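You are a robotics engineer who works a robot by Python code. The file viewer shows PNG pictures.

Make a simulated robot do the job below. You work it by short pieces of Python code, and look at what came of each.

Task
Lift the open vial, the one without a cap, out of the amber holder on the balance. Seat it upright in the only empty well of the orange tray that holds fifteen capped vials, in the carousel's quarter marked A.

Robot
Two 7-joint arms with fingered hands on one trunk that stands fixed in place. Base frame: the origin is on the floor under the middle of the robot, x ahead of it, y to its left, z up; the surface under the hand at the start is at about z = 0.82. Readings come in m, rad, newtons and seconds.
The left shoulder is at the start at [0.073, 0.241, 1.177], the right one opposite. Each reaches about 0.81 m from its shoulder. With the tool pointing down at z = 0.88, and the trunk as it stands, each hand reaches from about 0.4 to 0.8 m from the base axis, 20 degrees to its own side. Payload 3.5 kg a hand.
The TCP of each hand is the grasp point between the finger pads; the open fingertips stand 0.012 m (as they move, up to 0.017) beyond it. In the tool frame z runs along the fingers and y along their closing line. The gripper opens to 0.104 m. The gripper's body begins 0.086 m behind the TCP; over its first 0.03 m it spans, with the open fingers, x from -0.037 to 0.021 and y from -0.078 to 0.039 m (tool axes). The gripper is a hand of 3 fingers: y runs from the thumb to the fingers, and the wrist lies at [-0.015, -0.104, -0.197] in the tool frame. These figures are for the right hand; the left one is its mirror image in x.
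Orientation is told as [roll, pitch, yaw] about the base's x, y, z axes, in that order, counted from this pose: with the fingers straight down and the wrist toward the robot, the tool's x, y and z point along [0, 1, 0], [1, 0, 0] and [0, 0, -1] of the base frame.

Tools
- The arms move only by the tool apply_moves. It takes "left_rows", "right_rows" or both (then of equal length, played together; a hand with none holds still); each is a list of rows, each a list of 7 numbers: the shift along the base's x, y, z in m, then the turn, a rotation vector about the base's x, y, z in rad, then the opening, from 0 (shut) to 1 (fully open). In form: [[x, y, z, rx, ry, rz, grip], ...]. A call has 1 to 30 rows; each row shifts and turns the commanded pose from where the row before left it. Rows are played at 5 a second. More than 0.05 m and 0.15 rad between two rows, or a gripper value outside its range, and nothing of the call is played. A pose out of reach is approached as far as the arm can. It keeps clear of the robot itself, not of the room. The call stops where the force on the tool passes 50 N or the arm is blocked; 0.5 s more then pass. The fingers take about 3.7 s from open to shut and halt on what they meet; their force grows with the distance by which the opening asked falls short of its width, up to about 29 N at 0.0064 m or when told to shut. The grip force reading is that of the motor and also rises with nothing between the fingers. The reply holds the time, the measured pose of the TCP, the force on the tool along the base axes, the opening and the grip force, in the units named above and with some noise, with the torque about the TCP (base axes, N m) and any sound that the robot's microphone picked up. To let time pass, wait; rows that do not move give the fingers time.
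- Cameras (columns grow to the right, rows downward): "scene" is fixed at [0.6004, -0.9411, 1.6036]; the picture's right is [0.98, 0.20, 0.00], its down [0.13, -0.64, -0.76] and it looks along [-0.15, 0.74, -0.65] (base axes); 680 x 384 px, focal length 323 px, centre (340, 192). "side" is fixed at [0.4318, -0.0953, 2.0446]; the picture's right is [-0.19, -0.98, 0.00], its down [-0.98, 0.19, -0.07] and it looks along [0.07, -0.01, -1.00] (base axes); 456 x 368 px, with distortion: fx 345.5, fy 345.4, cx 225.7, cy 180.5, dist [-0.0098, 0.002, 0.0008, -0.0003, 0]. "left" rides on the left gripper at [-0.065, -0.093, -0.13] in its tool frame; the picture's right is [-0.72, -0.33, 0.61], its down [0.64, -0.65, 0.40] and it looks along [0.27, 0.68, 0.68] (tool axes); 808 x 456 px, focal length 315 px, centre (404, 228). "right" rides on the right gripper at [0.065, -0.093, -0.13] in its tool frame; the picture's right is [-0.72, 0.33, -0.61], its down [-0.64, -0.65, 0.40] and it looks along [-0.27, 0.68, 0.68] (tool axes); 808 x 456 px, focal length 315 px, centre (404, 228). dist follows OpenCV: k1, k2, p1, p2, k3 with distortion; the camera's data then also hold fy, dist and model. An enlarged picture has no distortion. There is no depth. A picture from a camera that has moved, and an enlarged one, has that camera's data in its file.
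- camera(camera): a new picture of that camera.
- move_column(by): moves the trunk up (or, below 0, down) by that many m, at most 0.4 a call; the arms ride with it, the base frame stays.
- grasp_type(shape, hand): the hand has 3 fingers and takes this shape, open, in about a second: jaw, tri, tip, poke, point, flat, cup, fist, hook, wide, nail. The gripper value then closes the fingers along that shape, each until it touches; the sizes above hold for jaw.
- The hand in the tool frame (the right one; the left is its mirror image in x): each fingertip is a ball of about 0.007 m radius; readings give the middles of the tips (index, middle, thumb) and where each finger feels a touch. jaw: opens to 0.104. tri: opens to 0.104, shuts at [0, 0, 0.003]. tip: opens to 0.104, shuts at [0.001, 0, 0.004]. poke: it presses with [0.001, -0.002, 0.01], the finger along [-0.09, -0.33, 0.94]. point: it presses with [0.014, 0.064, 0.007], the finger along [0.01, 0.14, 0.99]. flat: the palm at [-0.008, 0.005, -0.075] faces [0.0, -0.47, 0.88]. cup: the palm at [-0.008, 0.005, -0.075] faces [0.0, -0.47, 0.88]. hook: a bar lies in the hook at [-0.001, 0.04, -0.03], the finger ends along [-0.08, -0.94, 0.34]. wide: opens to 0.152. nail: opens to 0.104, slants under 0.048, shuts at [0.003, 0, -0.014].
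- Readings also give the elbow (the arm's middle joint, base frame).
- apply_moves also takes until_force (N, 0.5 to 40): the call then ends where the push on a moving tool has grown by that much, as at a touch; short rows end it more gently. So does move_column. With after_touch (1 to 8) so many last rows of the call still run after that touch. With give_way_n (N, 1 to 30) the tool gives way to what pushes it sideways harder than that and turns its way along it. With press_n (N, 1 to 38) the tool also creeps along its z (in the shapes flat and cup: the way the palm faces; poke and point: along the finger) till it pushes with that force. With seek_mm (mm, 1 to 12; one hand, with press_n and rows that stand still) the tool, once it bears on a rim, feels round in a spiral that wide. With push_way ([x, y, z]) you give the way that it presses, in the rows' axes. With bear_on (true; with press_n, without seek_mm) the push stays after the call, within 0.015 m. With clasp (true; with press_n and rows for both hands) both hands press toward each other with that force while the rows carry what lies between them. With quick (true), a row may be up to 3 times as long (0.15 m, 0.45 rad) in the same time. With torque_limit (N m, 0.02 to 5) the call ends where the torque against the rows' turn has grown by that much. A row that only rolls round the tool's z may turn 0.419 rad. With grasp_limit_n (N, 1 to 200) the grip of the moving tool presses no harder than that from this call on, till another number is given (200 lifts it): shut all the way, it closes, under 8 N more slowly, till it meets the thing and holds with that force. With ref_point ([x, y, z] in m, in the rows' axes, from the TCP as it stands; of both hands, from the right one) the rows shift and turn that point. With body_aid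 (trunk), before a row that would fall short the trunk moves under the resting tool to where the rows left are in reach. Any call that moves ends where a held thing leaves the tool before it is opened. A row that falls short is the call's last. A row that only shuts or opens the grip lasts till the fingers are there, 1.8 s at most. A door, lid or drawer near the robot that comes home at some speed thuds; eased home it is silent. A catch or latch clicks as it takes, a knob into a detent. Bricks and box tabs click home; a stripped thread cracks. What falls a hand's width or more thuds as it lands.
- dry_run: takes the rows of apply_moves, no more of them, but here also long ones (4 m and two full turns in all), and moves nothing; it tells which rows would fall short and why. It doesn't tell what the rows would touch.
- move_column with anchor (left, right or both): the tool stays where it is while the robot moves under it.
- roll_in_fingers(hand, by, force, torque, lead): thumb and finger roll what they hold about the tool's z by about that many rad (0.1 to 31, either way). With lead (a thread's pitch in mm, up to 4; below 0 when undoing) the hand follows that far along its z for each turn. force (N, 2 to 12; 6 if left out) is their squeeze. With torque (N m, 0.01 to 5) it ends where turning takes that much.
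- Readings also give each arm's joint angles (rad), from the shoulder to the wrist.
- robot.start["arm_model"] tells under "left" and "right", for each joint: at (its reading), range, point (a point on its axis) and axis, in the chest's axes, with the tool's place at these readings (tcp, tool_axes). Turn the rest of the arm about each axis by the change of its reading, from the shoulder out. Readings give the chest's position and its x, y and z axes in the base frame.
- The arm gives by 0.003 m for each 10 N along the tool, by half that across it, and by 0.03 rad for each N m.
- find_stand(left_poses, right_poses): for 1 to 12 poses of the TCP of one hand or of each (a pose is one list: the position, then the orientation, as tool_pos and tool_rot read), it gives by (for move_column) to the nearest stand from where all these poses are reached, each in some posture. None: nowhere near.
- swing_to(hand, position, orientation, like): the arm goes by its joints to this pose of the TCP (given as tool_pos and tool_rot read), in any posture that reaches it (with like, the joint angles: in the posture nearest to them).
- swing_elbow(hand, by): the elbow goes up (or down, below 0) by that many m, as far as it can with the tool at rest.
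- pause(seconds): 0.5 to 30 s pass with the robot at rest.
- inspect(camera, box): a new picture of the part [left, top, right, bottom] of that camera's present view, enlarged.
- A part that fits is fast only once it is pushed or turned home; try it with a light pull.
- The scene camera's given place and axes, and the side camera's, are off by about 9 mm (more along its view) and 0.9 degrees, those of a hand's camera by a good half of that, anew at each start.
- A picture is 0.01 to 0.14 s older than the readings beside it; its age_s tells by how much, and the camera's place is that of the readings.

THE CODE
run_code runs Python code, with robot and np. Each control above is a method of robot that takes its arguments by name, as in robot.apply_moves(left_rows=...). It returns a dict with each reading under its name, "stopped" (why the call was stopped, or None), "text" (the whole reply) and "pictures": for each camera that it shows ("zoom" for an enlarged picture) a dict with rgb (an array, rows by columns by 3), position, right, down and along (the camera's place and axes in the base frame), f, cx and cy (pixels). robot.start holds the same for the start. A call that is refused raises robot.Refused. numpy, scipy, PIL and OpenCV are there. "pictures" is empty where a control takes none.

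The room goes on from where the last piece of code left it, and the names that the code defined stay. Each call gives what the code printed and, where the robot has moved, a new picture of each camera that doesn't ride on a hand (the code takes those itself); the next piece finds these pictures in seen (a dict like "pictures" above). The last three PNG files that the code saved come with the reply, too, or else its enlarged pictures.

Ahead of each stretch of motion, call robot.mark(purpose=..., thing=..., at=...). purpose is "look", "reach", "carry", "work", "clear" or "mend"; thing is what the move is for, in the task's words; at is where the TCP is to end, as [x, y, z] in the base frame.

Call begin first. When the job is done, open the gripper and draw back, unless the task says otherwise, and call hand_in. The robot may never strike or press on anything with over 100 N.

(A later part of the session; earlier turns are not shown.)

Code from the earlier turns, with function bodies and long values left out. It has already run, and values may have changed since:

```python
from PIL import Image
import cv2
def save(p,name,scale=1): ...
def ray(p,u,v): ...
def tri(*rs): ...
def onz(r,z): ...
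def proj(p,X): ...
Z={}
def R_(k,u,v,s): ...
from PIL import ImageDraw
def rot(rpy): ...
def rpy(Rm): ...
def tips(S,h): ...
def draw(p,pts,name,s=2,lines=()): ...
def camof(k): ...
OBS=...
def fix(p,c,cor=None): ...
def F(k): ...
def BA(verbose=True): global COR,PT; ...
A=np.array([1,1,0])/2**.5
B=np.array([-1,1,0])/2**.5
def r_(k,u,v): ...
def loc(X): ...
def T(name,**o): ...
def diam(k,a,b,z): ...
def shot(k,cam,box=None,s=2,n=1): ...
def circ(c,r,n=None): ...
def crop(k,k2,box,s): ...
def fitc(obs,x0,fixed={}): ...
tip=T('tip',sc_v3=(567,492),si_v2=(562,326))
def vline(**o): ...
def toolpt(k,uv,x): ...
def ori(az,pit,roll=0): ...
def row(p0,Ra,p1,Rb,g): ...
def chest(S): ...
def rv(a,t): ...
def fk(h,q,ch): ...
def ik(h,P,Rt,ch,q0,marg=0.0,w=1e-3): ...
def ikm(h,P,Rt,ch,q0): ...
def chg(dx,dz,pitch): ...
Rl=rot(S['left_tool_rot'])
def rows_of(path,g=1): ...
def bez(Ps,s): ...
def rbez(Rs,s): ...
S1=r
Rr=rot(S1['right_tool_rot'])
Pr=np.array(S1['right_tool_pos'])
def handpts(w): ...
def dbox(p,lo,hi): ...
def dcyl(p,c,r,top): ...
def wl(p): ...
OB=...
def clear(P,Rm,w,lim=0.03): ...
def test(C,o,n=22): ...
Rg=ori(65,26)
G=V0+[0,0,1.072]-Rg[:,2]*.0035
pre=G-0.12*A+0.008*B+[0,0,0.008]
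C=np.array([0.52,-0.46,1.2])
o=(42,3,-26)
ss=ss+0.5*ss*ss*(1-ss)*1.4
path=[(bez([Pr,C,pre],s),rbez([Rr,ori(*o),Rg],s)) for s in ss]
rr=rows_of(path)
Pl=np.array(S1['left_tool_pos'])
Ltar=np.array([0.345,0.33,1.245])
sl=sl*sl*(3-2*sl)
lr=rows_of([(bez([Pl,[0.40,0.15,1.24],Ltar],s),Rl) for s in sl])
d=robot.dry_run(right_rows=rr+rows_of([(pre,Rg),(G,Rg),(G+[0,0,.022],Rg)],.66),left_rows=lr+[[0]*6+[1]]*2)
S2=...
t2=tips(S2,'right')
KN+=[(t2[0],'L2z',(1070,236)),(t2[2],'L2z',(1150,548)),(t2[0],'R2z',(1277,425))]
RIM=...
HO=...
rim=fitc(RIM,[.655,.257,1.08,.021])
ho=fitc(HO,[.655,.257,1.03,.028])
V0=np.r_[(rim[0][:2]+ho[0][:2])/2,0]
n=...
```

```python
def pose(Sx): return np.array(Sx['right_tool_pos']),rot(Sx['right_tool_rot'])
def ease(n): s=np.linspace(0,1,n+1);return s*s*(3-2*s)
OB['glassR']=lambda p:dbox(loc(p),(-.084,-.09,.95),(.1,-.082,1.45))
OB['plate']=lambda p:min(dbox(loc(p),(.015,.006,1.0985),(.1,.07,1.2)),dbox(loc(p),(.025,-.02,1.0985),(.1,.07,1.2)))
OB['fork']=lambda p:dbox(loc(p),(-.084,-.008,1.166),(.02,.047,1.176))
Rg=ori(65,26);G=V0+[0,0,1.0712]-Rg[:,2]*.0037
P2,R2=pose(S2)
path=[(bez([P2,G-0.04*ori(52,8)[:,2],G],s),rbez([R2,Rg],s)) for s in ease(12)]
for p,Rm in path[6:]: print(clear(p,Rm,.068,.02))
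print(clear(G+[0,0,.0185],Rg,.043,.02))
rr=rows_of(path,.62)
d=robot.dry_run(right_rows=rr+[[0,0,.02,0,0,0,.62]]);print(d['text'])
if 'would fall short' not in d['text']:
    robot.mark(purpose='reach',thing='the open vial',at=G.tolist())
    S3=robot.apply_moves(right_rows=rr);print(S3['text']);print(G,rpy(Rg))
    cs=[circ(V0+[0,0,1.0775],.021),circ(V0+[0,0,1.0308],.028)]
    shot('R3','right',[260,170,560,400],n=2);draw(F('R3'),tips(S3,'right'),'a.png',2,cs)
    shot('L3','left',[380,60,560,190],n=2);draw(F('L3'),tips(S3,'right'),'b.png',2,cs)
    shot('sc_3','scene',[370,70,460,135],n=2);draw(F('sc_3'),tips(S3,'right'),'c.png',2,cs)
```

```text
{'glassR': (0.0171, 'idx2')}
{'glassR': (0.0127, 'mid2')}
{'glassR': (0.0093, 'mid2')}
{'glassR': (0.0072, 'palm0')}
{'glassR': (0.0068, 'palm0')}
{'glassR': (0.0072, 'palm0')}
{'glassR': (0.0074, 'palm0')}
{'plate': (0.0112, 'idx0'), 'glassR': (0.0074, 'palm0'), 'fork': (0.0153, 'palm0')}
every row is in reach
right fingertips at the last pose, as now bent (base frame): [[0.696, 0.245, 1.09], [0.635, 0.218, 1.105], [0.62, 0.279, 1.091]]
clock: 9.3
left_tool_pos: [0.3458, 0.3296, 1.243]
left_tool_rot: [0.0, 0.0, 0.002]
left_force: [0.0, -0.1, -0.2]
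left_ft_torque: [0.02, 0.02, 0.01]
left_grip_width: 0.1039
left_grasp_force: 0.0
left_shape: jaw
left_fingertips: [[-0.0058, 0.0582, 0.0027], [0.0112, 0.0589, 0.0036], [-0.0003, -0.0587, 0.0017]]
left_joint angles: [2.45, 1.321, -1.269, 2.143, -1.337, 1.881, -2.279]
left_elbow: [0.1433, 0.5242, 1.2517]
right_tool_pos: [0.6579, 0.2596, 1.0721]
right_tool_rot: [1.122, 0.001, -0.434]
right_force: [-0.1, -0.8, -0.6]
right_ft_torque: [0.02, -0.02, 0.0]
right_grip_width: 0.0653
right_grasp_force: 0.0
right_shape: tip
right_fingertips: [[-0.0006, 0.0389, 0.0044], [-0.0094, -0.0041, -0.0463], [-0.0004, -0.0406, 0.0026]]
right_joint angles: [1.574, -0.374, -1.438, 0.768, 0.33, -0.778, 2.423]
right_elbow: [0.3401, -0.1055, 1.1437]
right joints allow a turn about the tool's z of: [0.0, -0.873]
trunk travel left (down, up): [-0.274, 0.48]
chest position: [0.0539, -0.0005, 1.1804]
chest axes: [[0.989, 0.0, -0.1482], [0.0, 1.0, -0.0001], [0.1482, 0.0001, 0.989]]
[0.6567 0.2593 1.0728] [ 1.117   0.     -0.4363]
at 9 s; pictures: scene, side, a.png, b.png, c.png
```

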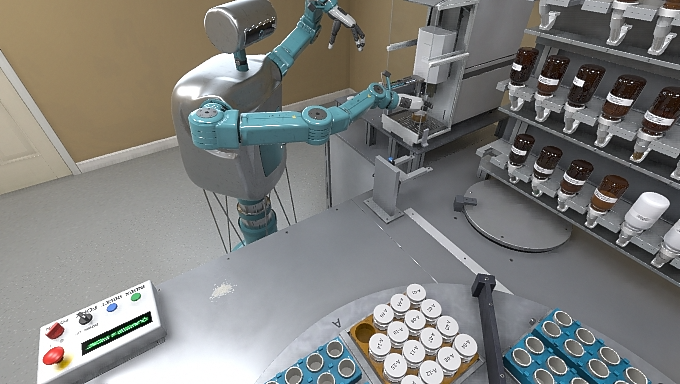

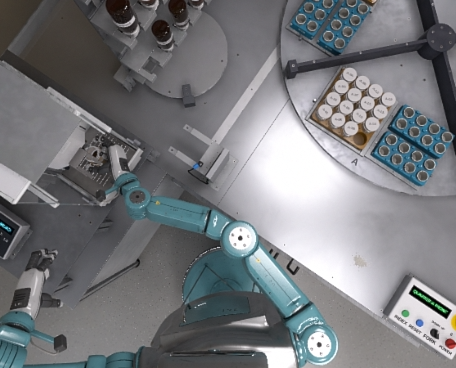

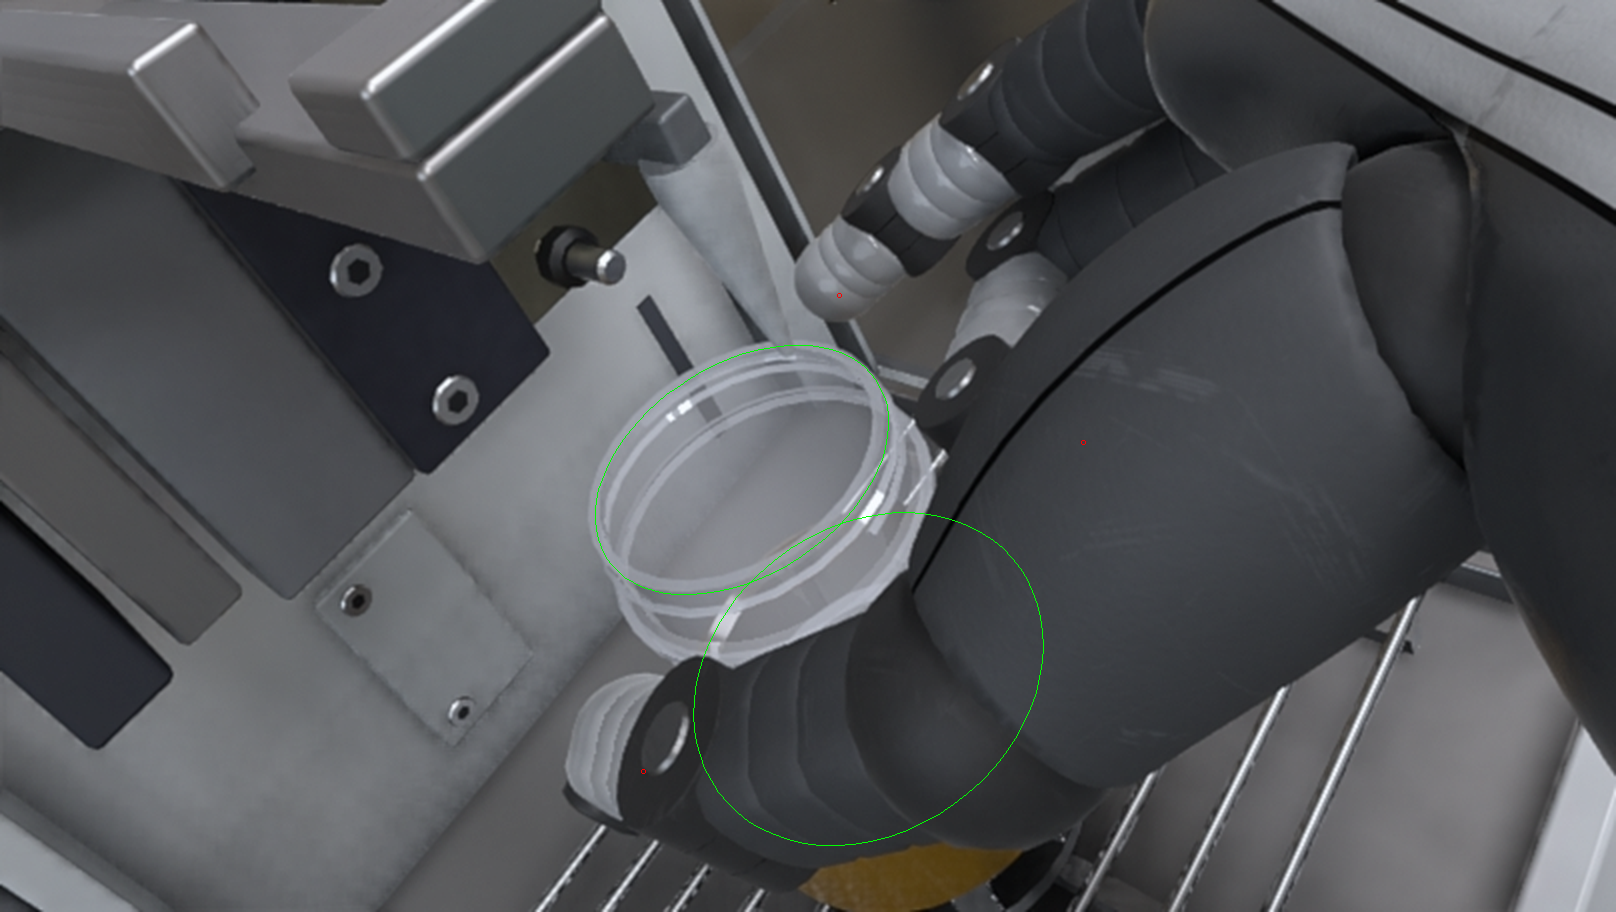

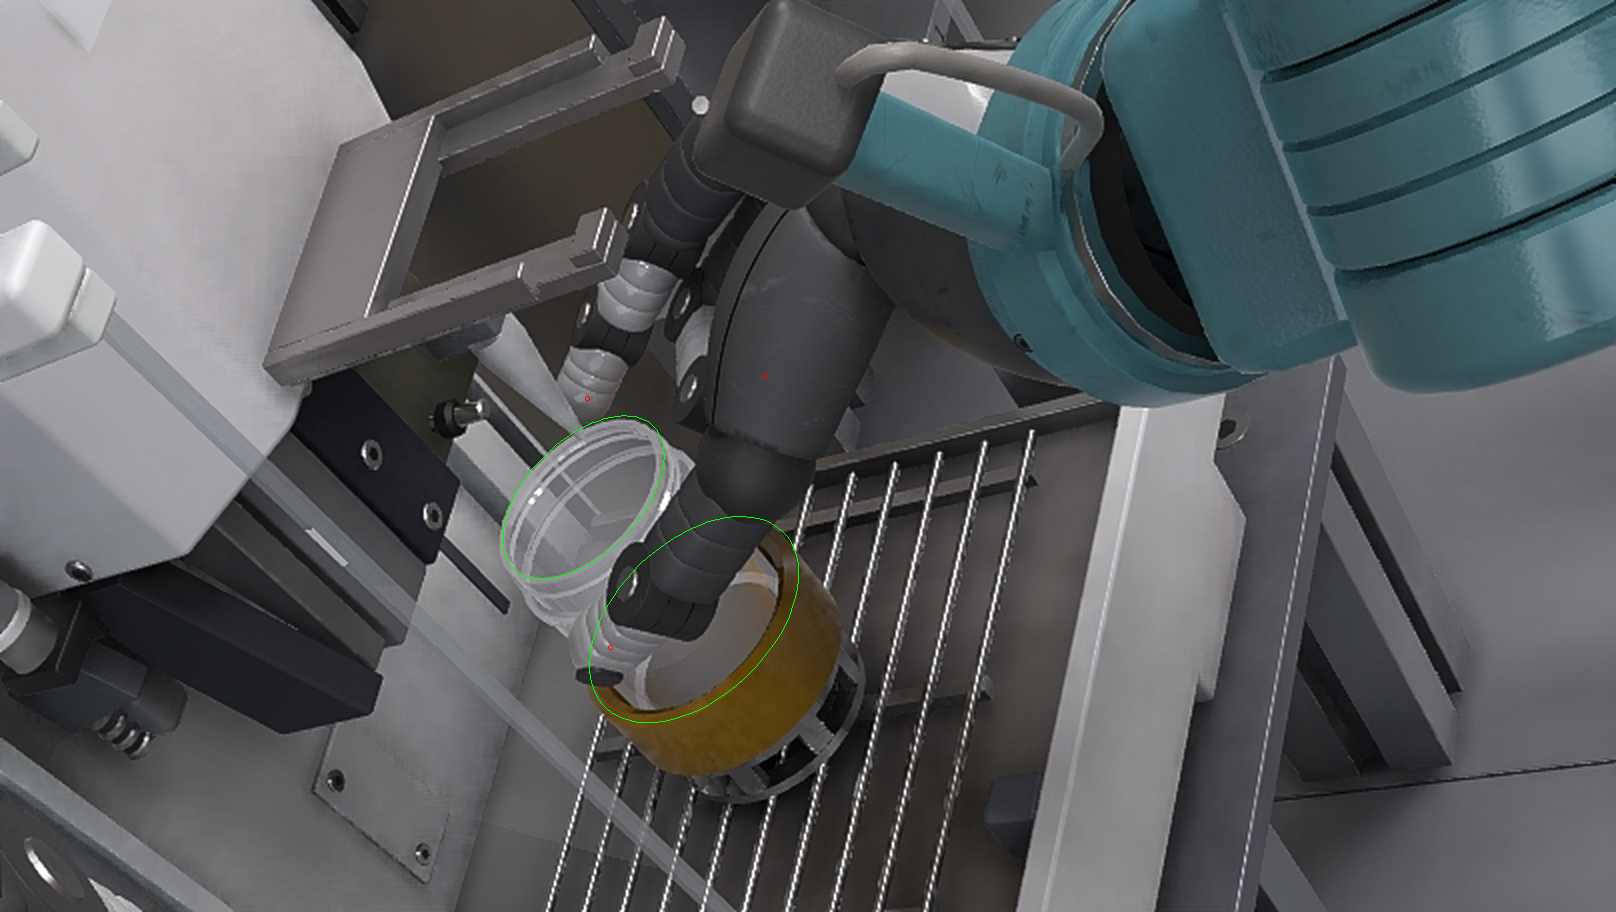

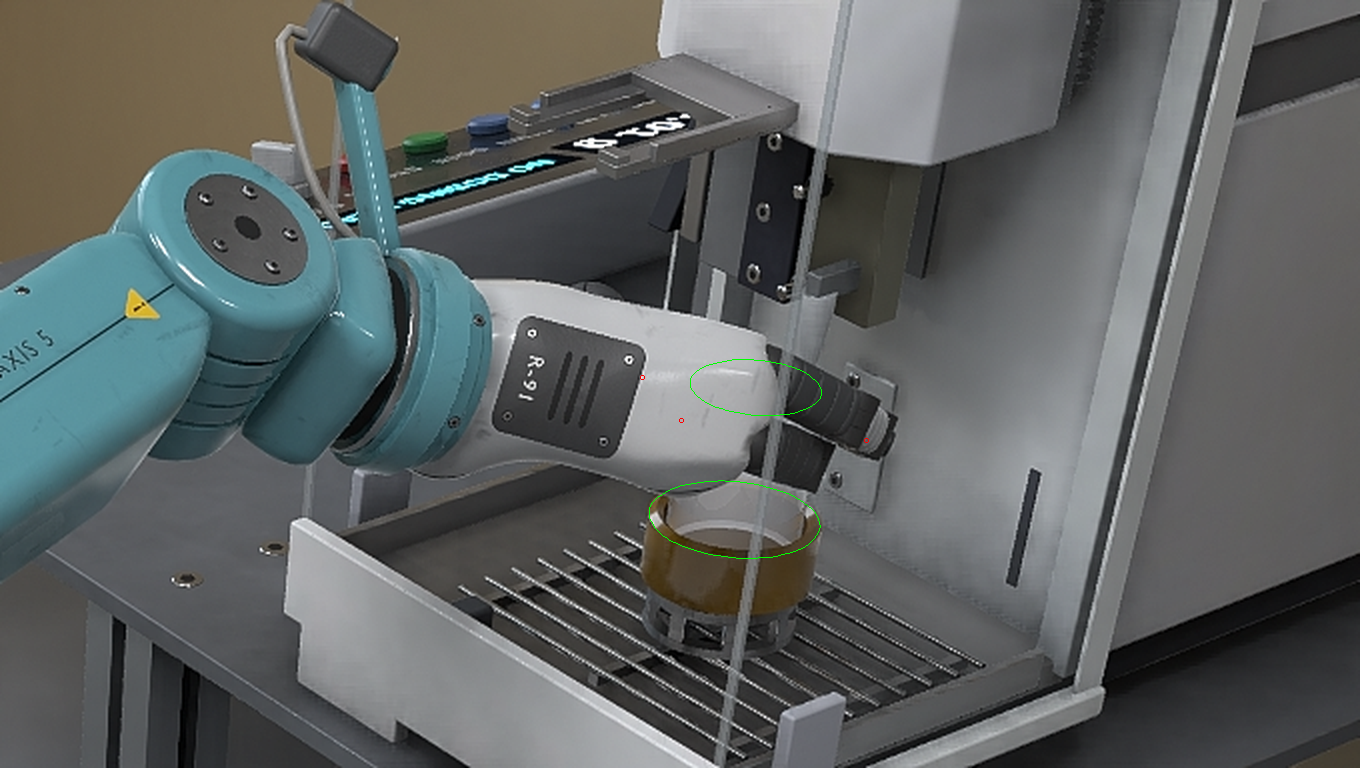

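```python
d=robot.dry_run(right_rows=[[-.001,0,.001,0,0,0,.62],[0,0,.0185,0,0,0,.62],[*(-0.13*A),0,0,0,.62]]);print(d['text'])
if 'would fall short' not in d['text']:
    S4=robot.apply_moves(right_rows=[[-.001,0,.001,0,0,0,.55],[0,0,0,0,0,0,0],[0,0,0,0,0,0,0]],grasp_limit_n=12);print(S4['text']);print(tips(S4,'right'))
    shot('R4','right',[260,170,560,400],n=2);draw(F('R4'),tips(S4,'right'),'a.png',2,cs)
    shot('L4','left',[380,60,560,190],n=2);draw(F('L4'),tips(S4,'right'),'b.png',2,cs)
```

```text
every row is in reach
right fingertips at the last pose, as now bent (base frame): [[0.601, 0.153, 1.09], [0.541, 0.126, 1.104], [0.529, 0.186, 1.09]]
clock: 11.6
left_tool_pos: [0.3458, 0.3296, 1.243]
left_tool_rot: [0.0, 0.0, 0.002]
left_force: [-0.5, 1.1, -0.2]
left_mean force: [0.04, 0.11, 0.01]
left_ft_torque: [-0.01, 0.03, -0.01]
left_grip_width: 0.1039
left_grasp_force: 0.2
left_shape: jaw
left_fingertips: [[-0.0058, 0.0582, 0.0027], [0.0112, 0.0589, 0.0036], [-0.0003, -0.0587, 0.0017]]
left_joint angles: [2.45, 1.321, -1.269, 2.143, -1.337, 1.881, -2.279]
left_elbow: [0.1433, 0.5242, 1.2517]
right_tool_pos: [0.6561, 0.2585, 1.0724]
right_tool_rot: [1.122, -0.001, -0.434]
right_force: [0.0, -0.6, 0.1]
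right_mean force: [-0.3, 0.21, -0.03]
right_ft_torque: [0.0, 0.01, 0.02]
right_grip_width: 0.0362
right_grasp_force: 11.9
right_shape: tip
right_fingertips: [[-0.0005, 0.0223, 0.0047], [-0.0087, -0.0042, -0.0547], [0.0002, -0.0284, 0.0028]]
right_touch: [[-0.0001, 0.0194, 0.0025], -, [0.0008, -0.0232, 0.0041]]
right_joint angles: [1.574, -0.37, -1.438, 0.778, 0.325, -0.785, 2.426]
right_elbow: [0.3426, -0.1023, 1.1424]
right joints allow a turn about the tool's z of: [0.175, -0.873]
trunk travel left (down, up): [-0.274, 0.48]
chest position: [0.0538, -0.0006, 1.1804]
chest axes: [[0.989, 0.0, -0.1482], [0.0, 1.0, 0.0], [0.1482, 0.0, 0.989]]
[[0.678  0.2528 1.0699]
 [0.63   0.2121 1.0883]
 [0.6314 0.2728 1.0713]]
at 12 s; pictures: scene, side, a.png, b.png
```

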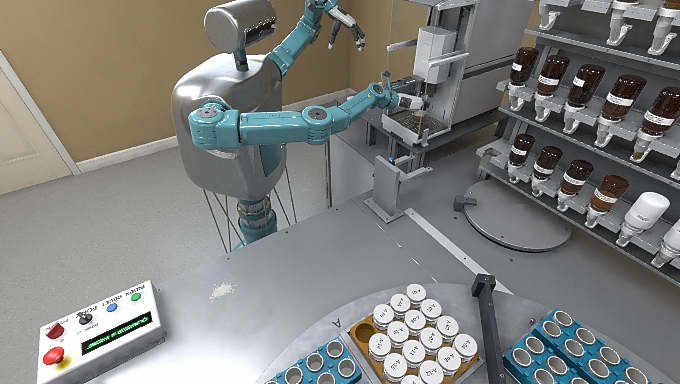

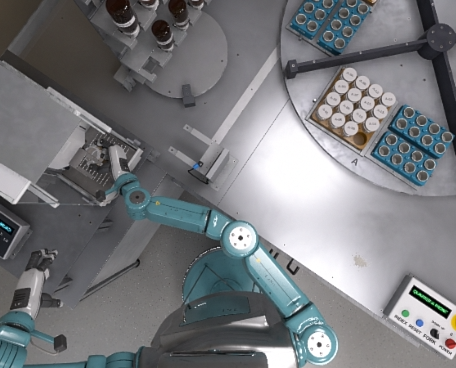

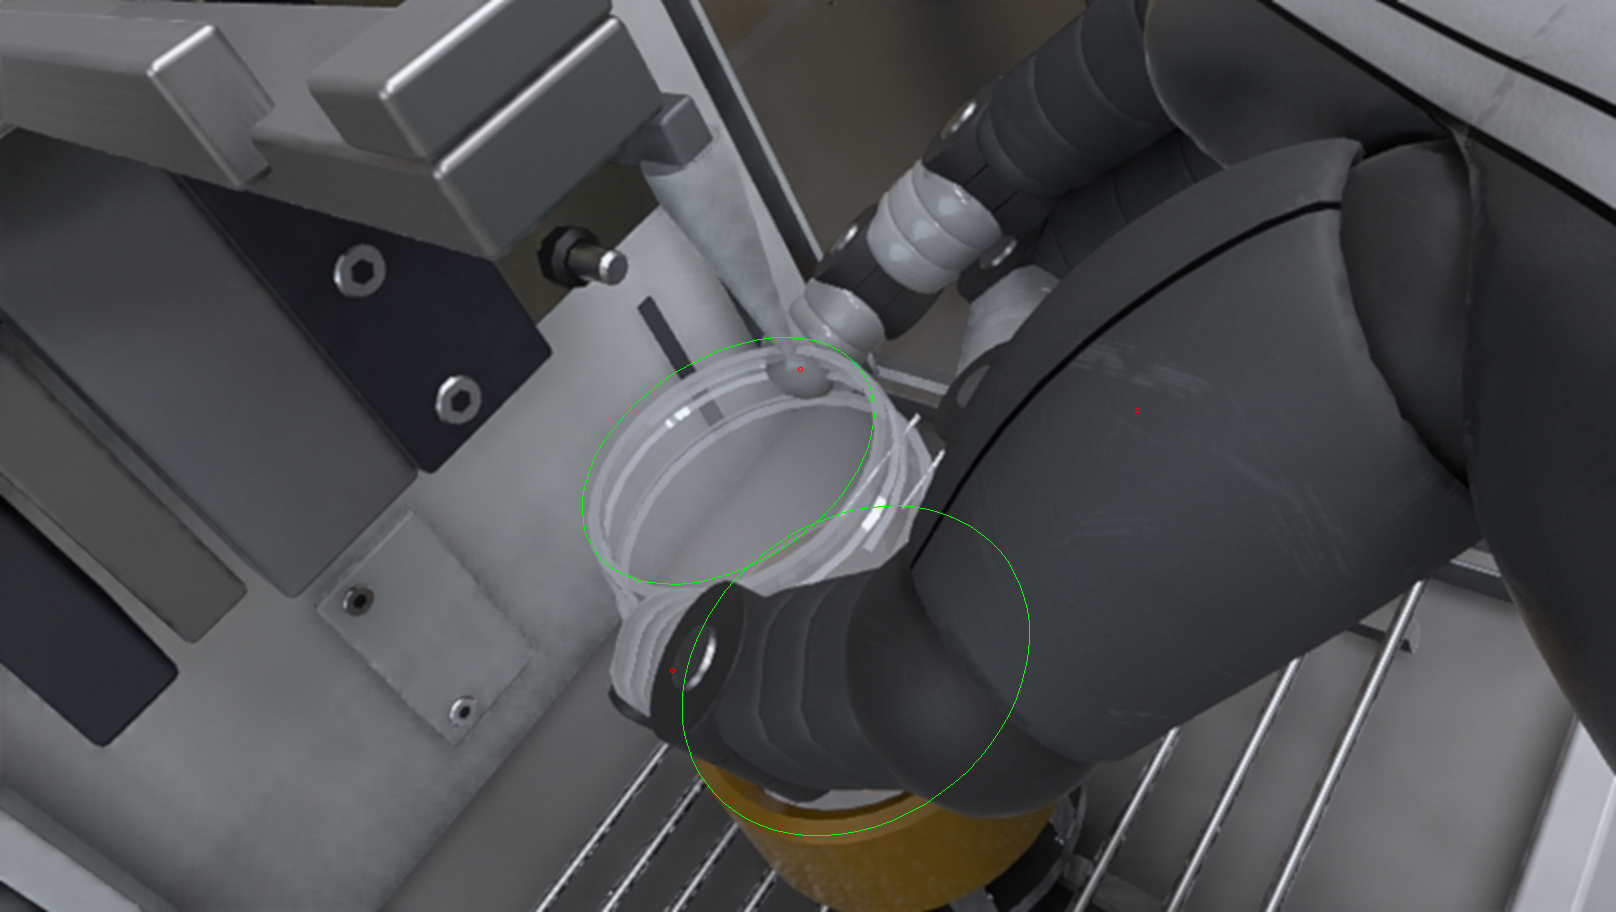

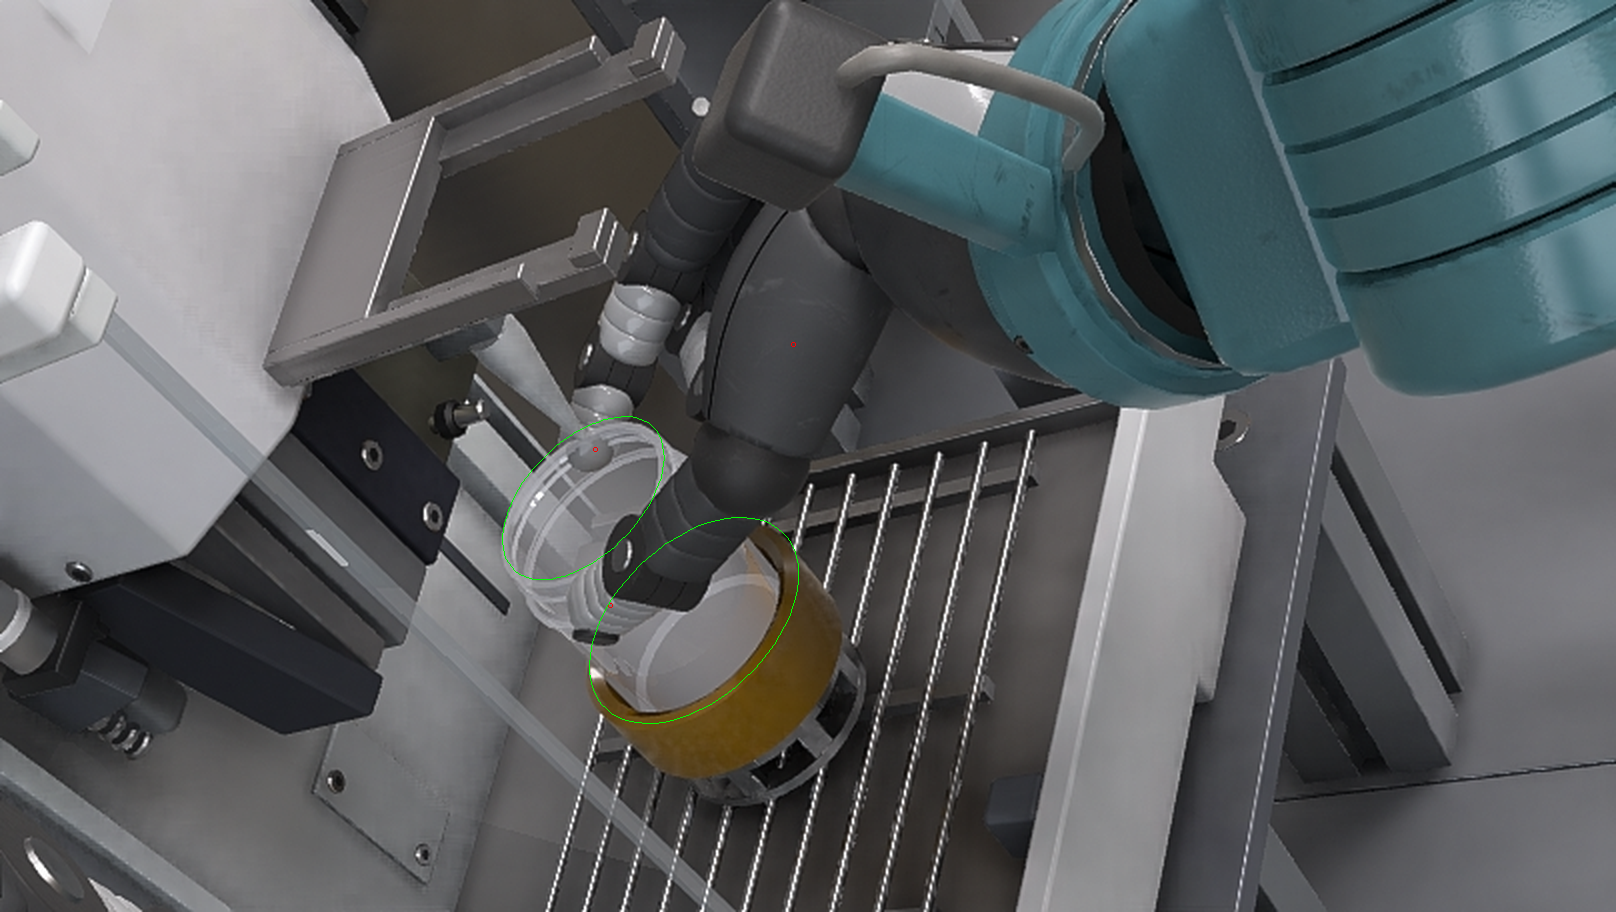

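```python
def brief(Sx): print('\n'.join(l for l in Sx['text'].split('\n') if not l.startswith(('left','chest','trunk'))),'\nstopped:',Sx['stopped'])
robot.mark(purpose='carry',thing='the open vial',at=[0.572,-0.582,0.912])
S5=robot.apply_moves(right_rows=[[0,0,.0185/5,0,0,0,0]]*5,until_force=3.5);brief(S5)
cs5=[circ(V0+[0,0,1.0775+.0185],.021),circ(V0+[0,0,1.0155+.0185],.0222)]
shot('R5','right',[260,170,560,400],n=2);save(Z['R5'],'a.png',2)
shot('L5','left',[400,90,520,180],n=2);draw(F('L5'),[],'b.png',2,cs5)
shot('sc_5','scene',[398,86,444,128],n=2);draw(F('sc_5'),[],'c.png',2,cs5)
```

```text
clock: 12.6
right_tool_pos: [0.6562, 0.2589, 1.0754]
right_tool_rot: [1.122, 0.001, -0.434]
right_force: [-1.0, 0.1, -1.2]
right_ft_torque: [-0.01, -0.01, -0.01]
right_grip_width: 0.0355
right_grasp_force: 12.1
right_shape: tip
right_fingertips: [[-0.0005, 0.0223, 0.0047], [-0.0092, -0.0031, -0.0583], [0.0002, -0.0284, 0.0028]]
right_touch: [[0.0002, 0.019, 0.0034], -, [-0.0002, -0.0238, 0.0045]]
right_joint angles: [1.581, -0.372, -1.436, 0.778, 0.335, -0.787, 2.421]
right_elbow: [0.3408, -0.104, 1.1437]
right joints allow a turn about the tool's z of: [0.175, -0.873]
stopped in row 3 (right hand): the force on the tool changed by as much as was asked; the commanded pose now lies on the row's line, as far along as the tool got 
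stopped: stopped in row 3 (right hand): the force on the tool changed by as much as was asked; the commanded pose now lies on the row's line, as far along as the tool got
at 13 s; pictures: scene, side, a.png, b.png, c.png
```

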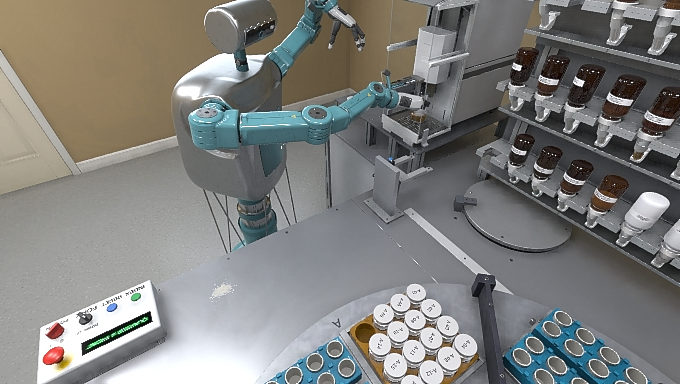

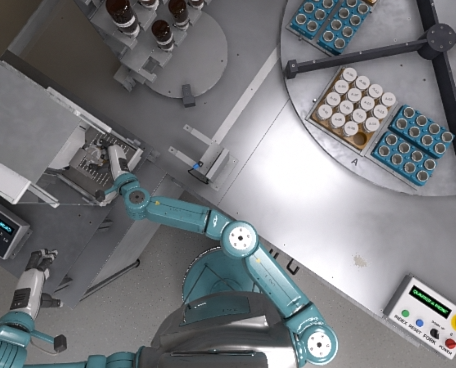

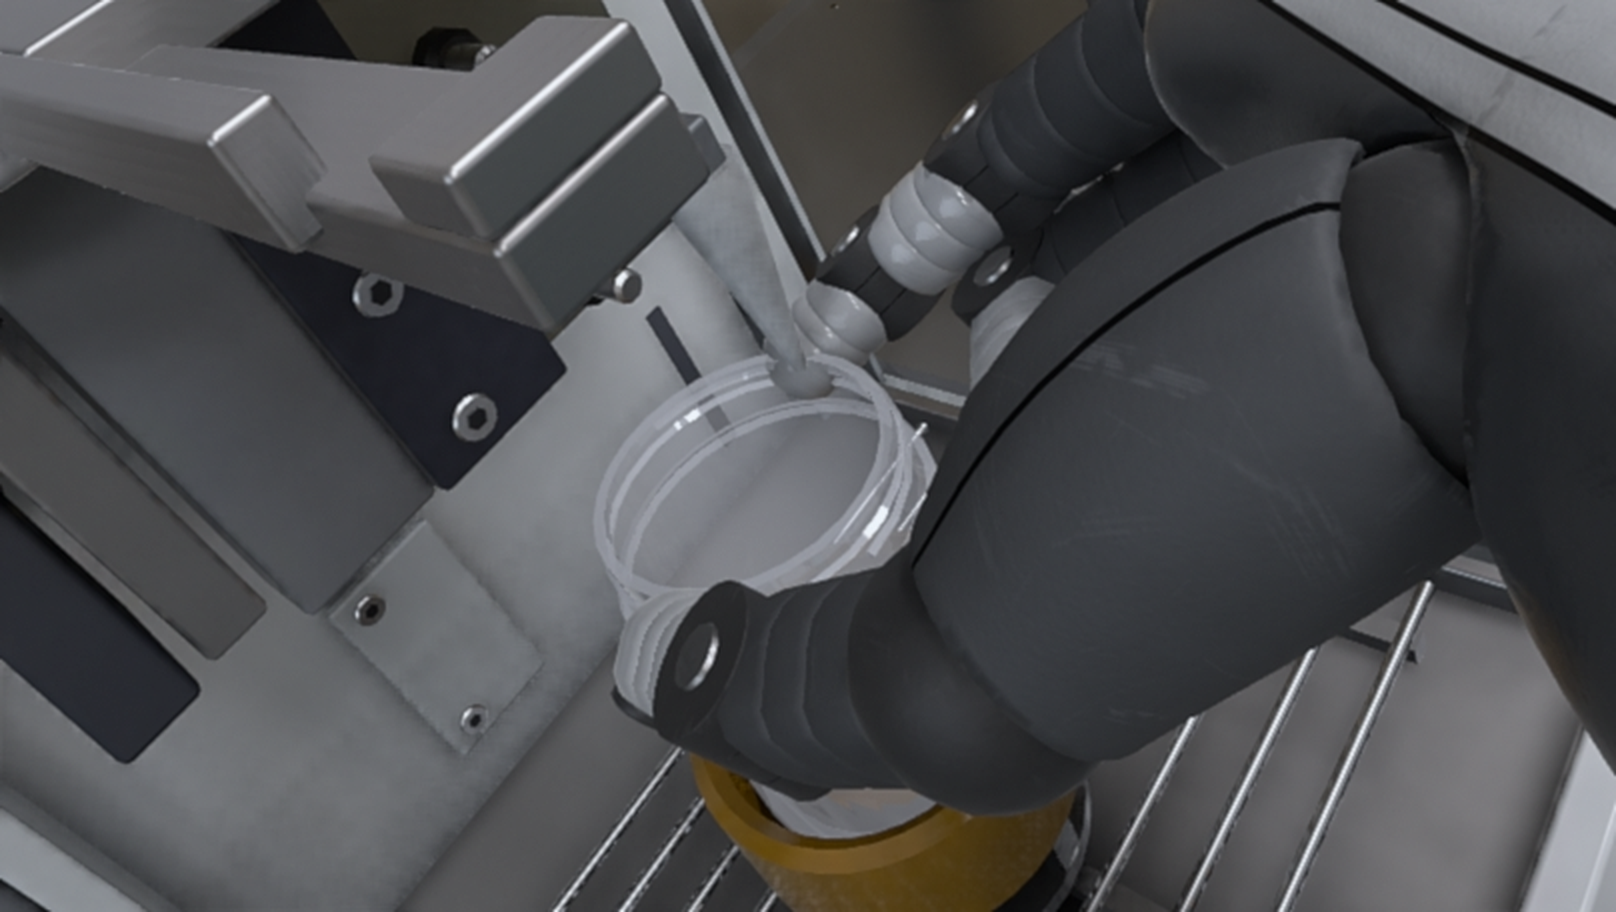

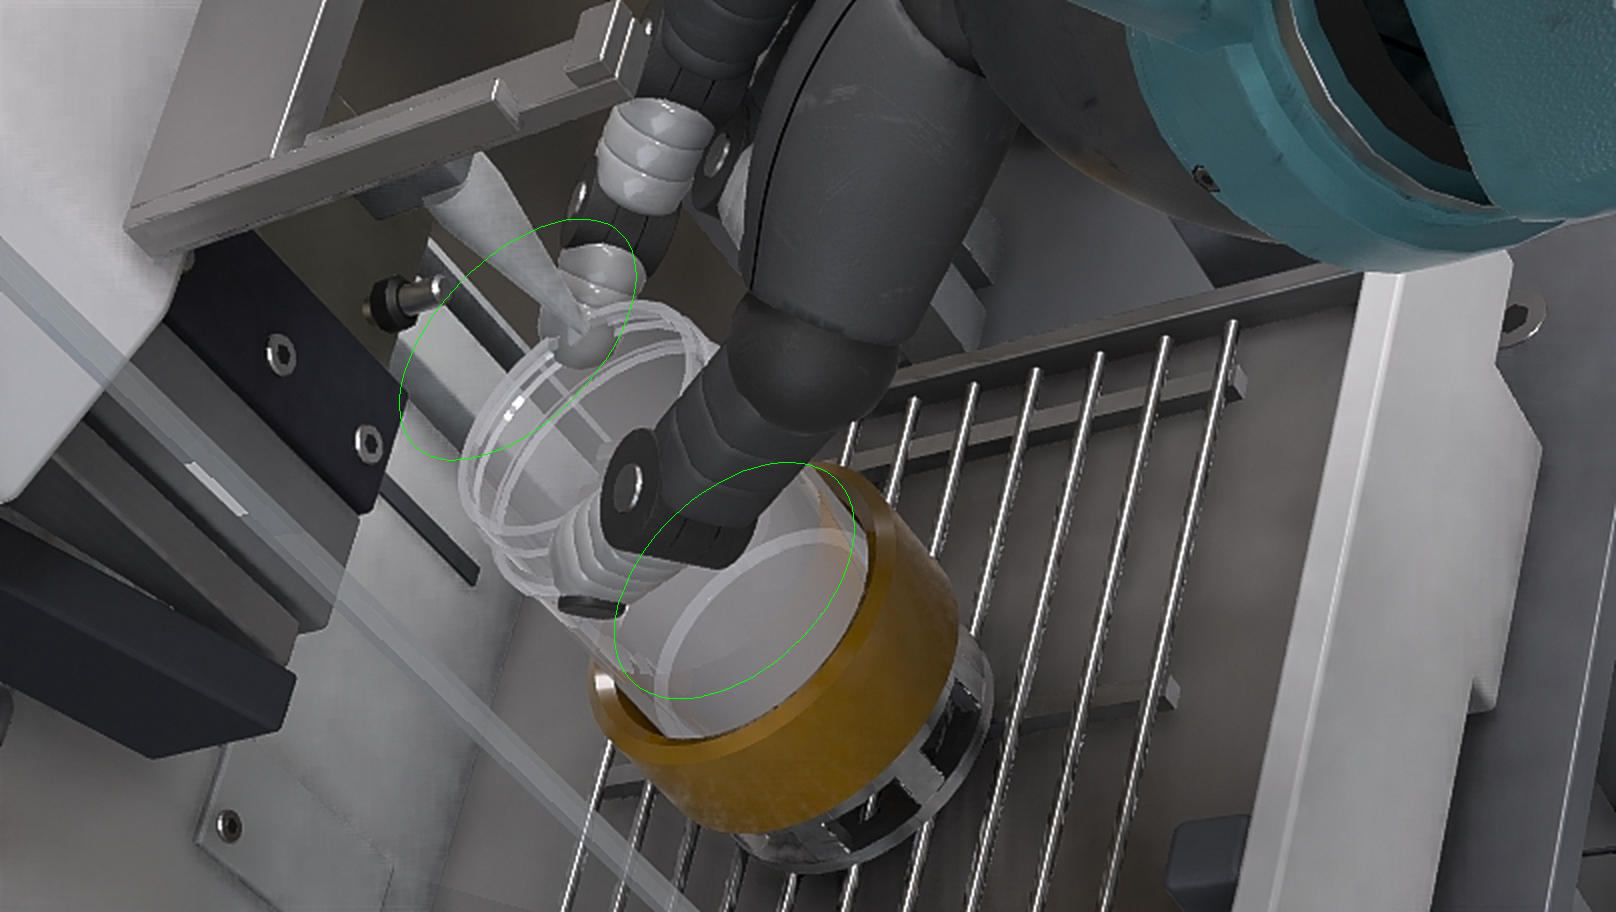

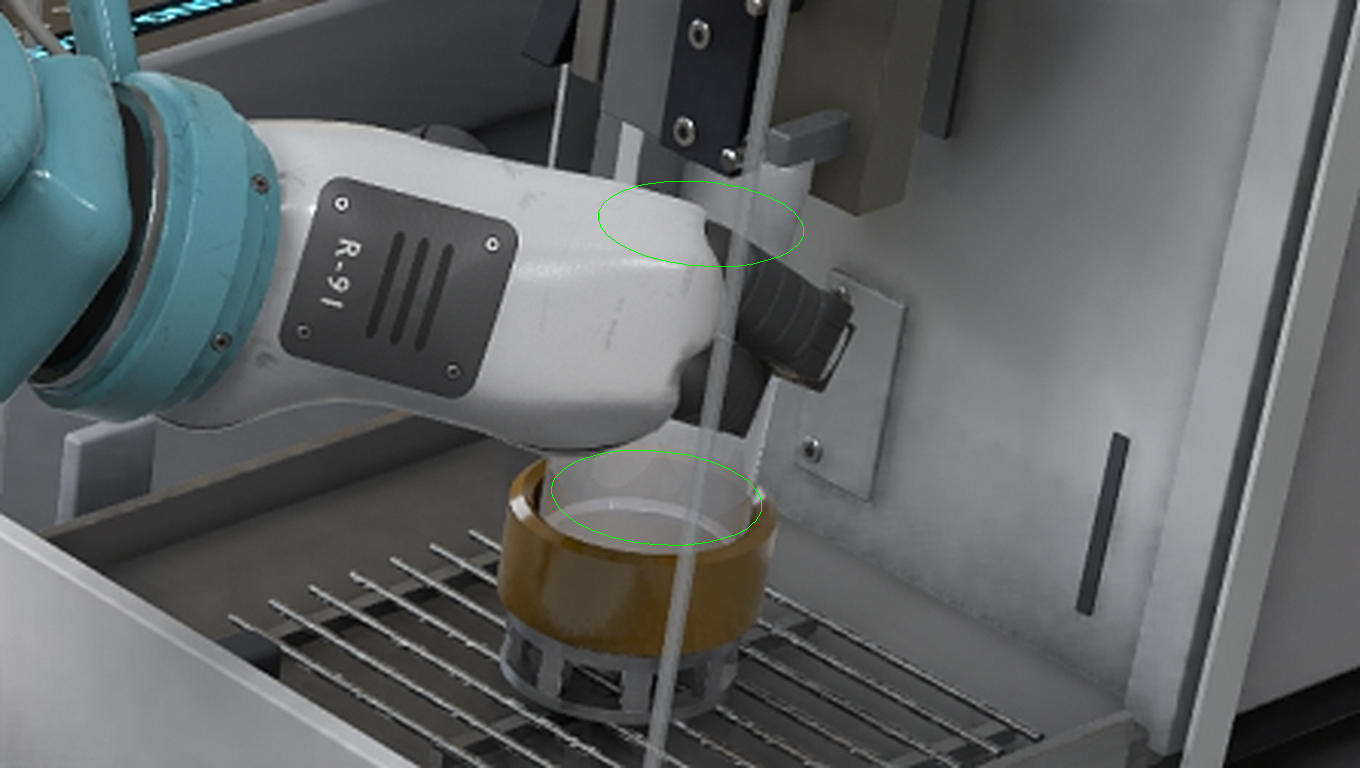

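```python
shot('R5z','right',[360,220,470,330],n=4);save(Z['R5z'],'a.png',2)
shot('si_5','side',[76,138,118,172],3,n=4);save(Z['si_5'],'b.png',3)
shot('L5d','left',[270,305,410,430]);save(Z['L5d'],'c.png',1)
```

```text
at 13 s; pictures: a.png, b.png, c.png
```

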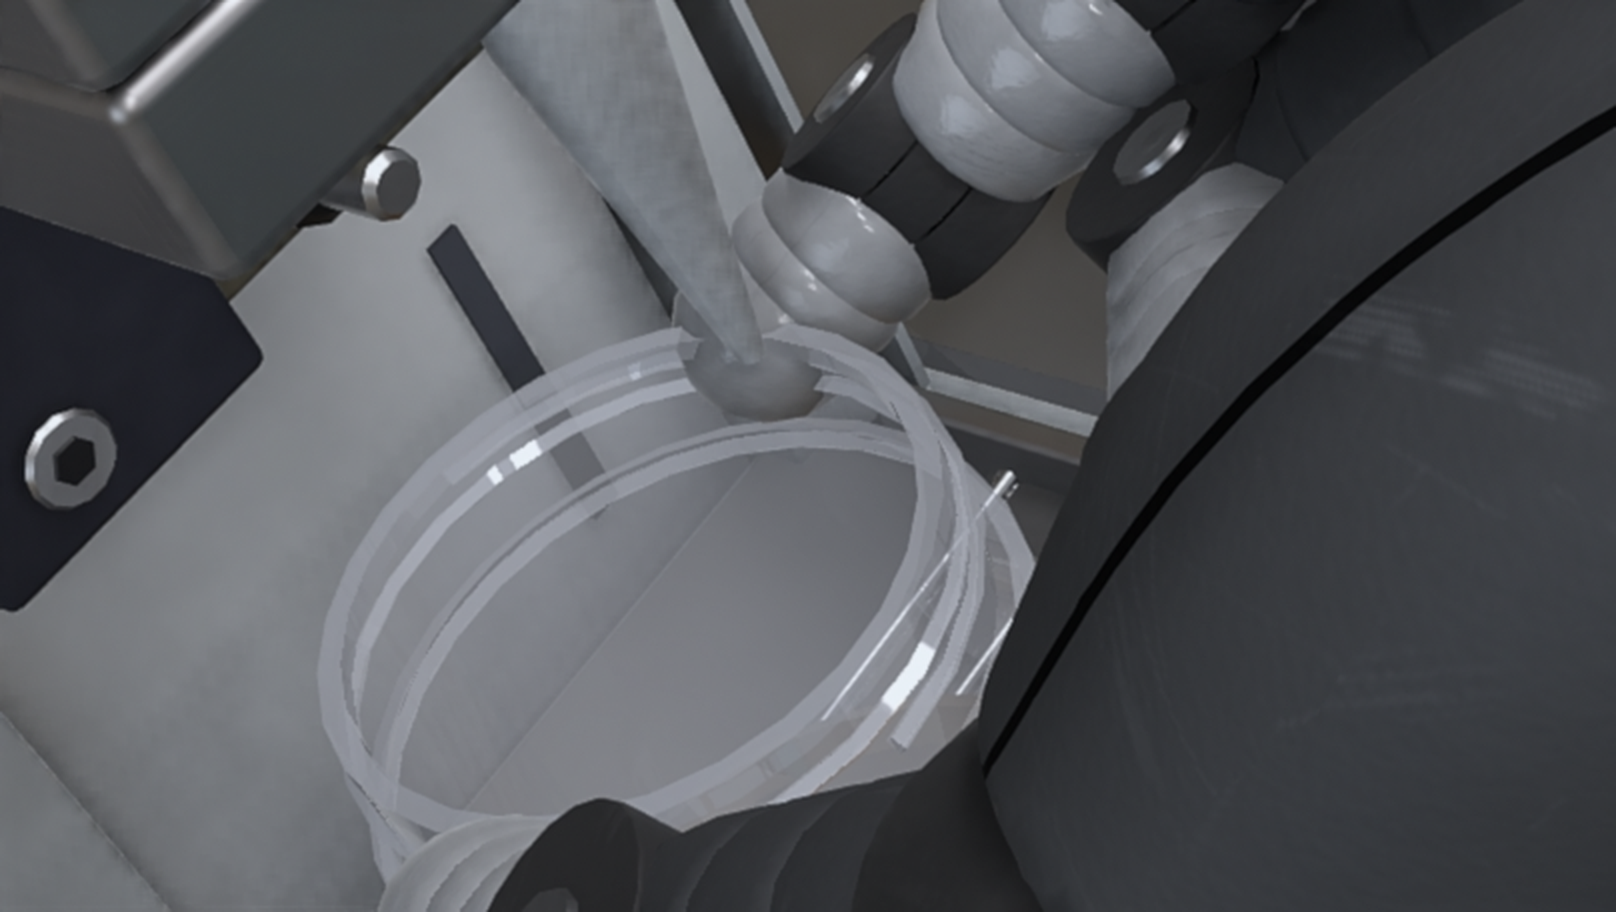

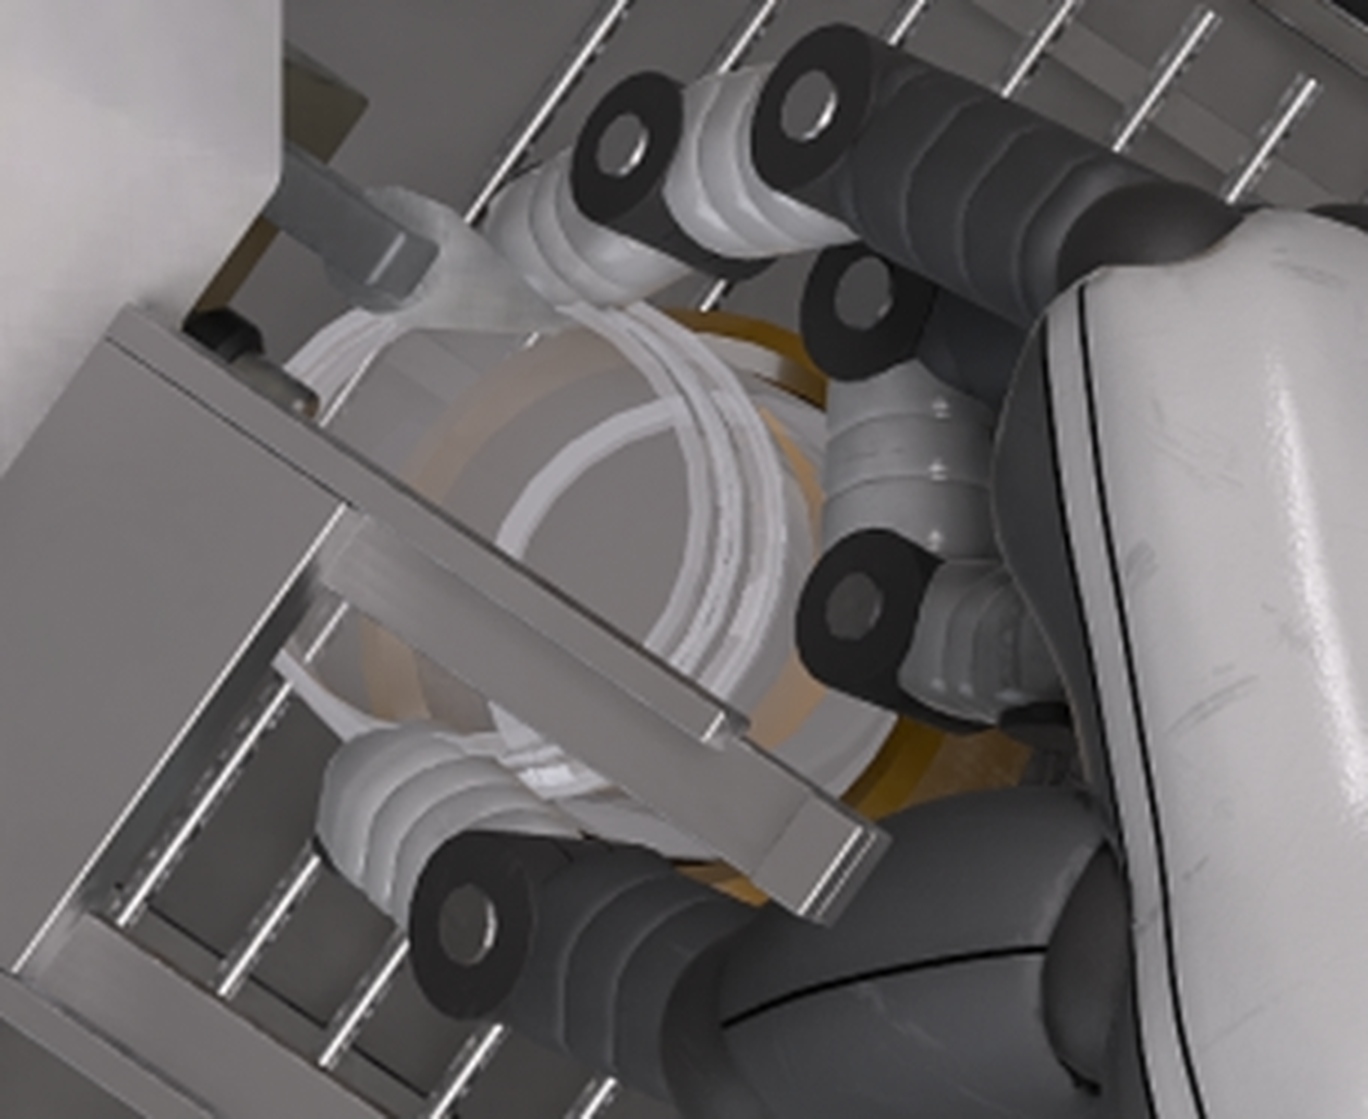

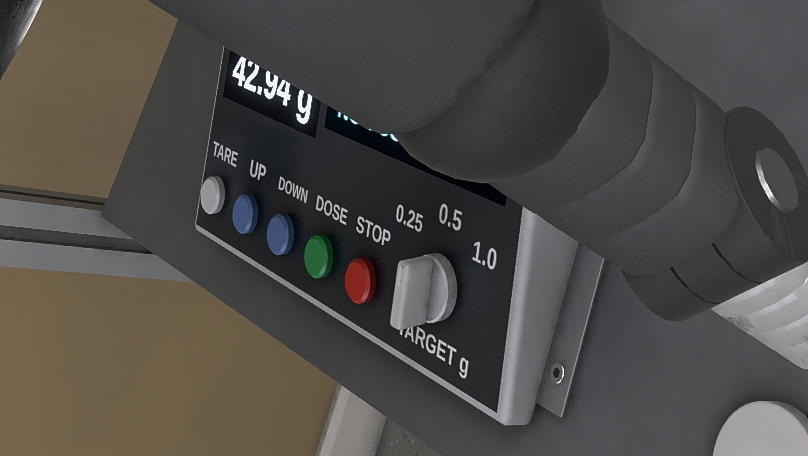

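```python
shot('L5w','left',[380,60,560,190],n=3)
def side_by(ims,box,s,name):
    l,t,r,b=box
    im=np.concatenate([i[t:b,l:r] for i in ims],1);im=Image.fromarray(im);im=im.resize((im.width*s,im.height*s),Image.LANCZOS)
    d=ImageDraw.Draw(im)
    im.save(name)
def diff(a,b):
    ga,gb=[cv2.cvtColor(x,cv2.COLOR_RGB2GRAY) for x in (a,b)];return np.dstack([ga,gb,gb])
side_by([Z['L2z']['rgb'],Z['L4']['rgb'],Z['L5w']['rgb']],(240,170,440,410),3,'a.png')
side_by([Z['sc_v2']['rgb'],Z['sc_5']['rgb'],diff(Z['sc_v2']['rgb'],Z['sc_5']['rgb'])],(235,190,415,384),3,'b.png')
side_by([diff(Z['L3']['rgb'],Z['L4']['rgb']),diff(Z['L4']['rgb'],Z['L5w']['rgb'])],(240,170,440,410),4,'c.png')
```

```text
at 13 s; pictures: a.png, b.png, c.png
```

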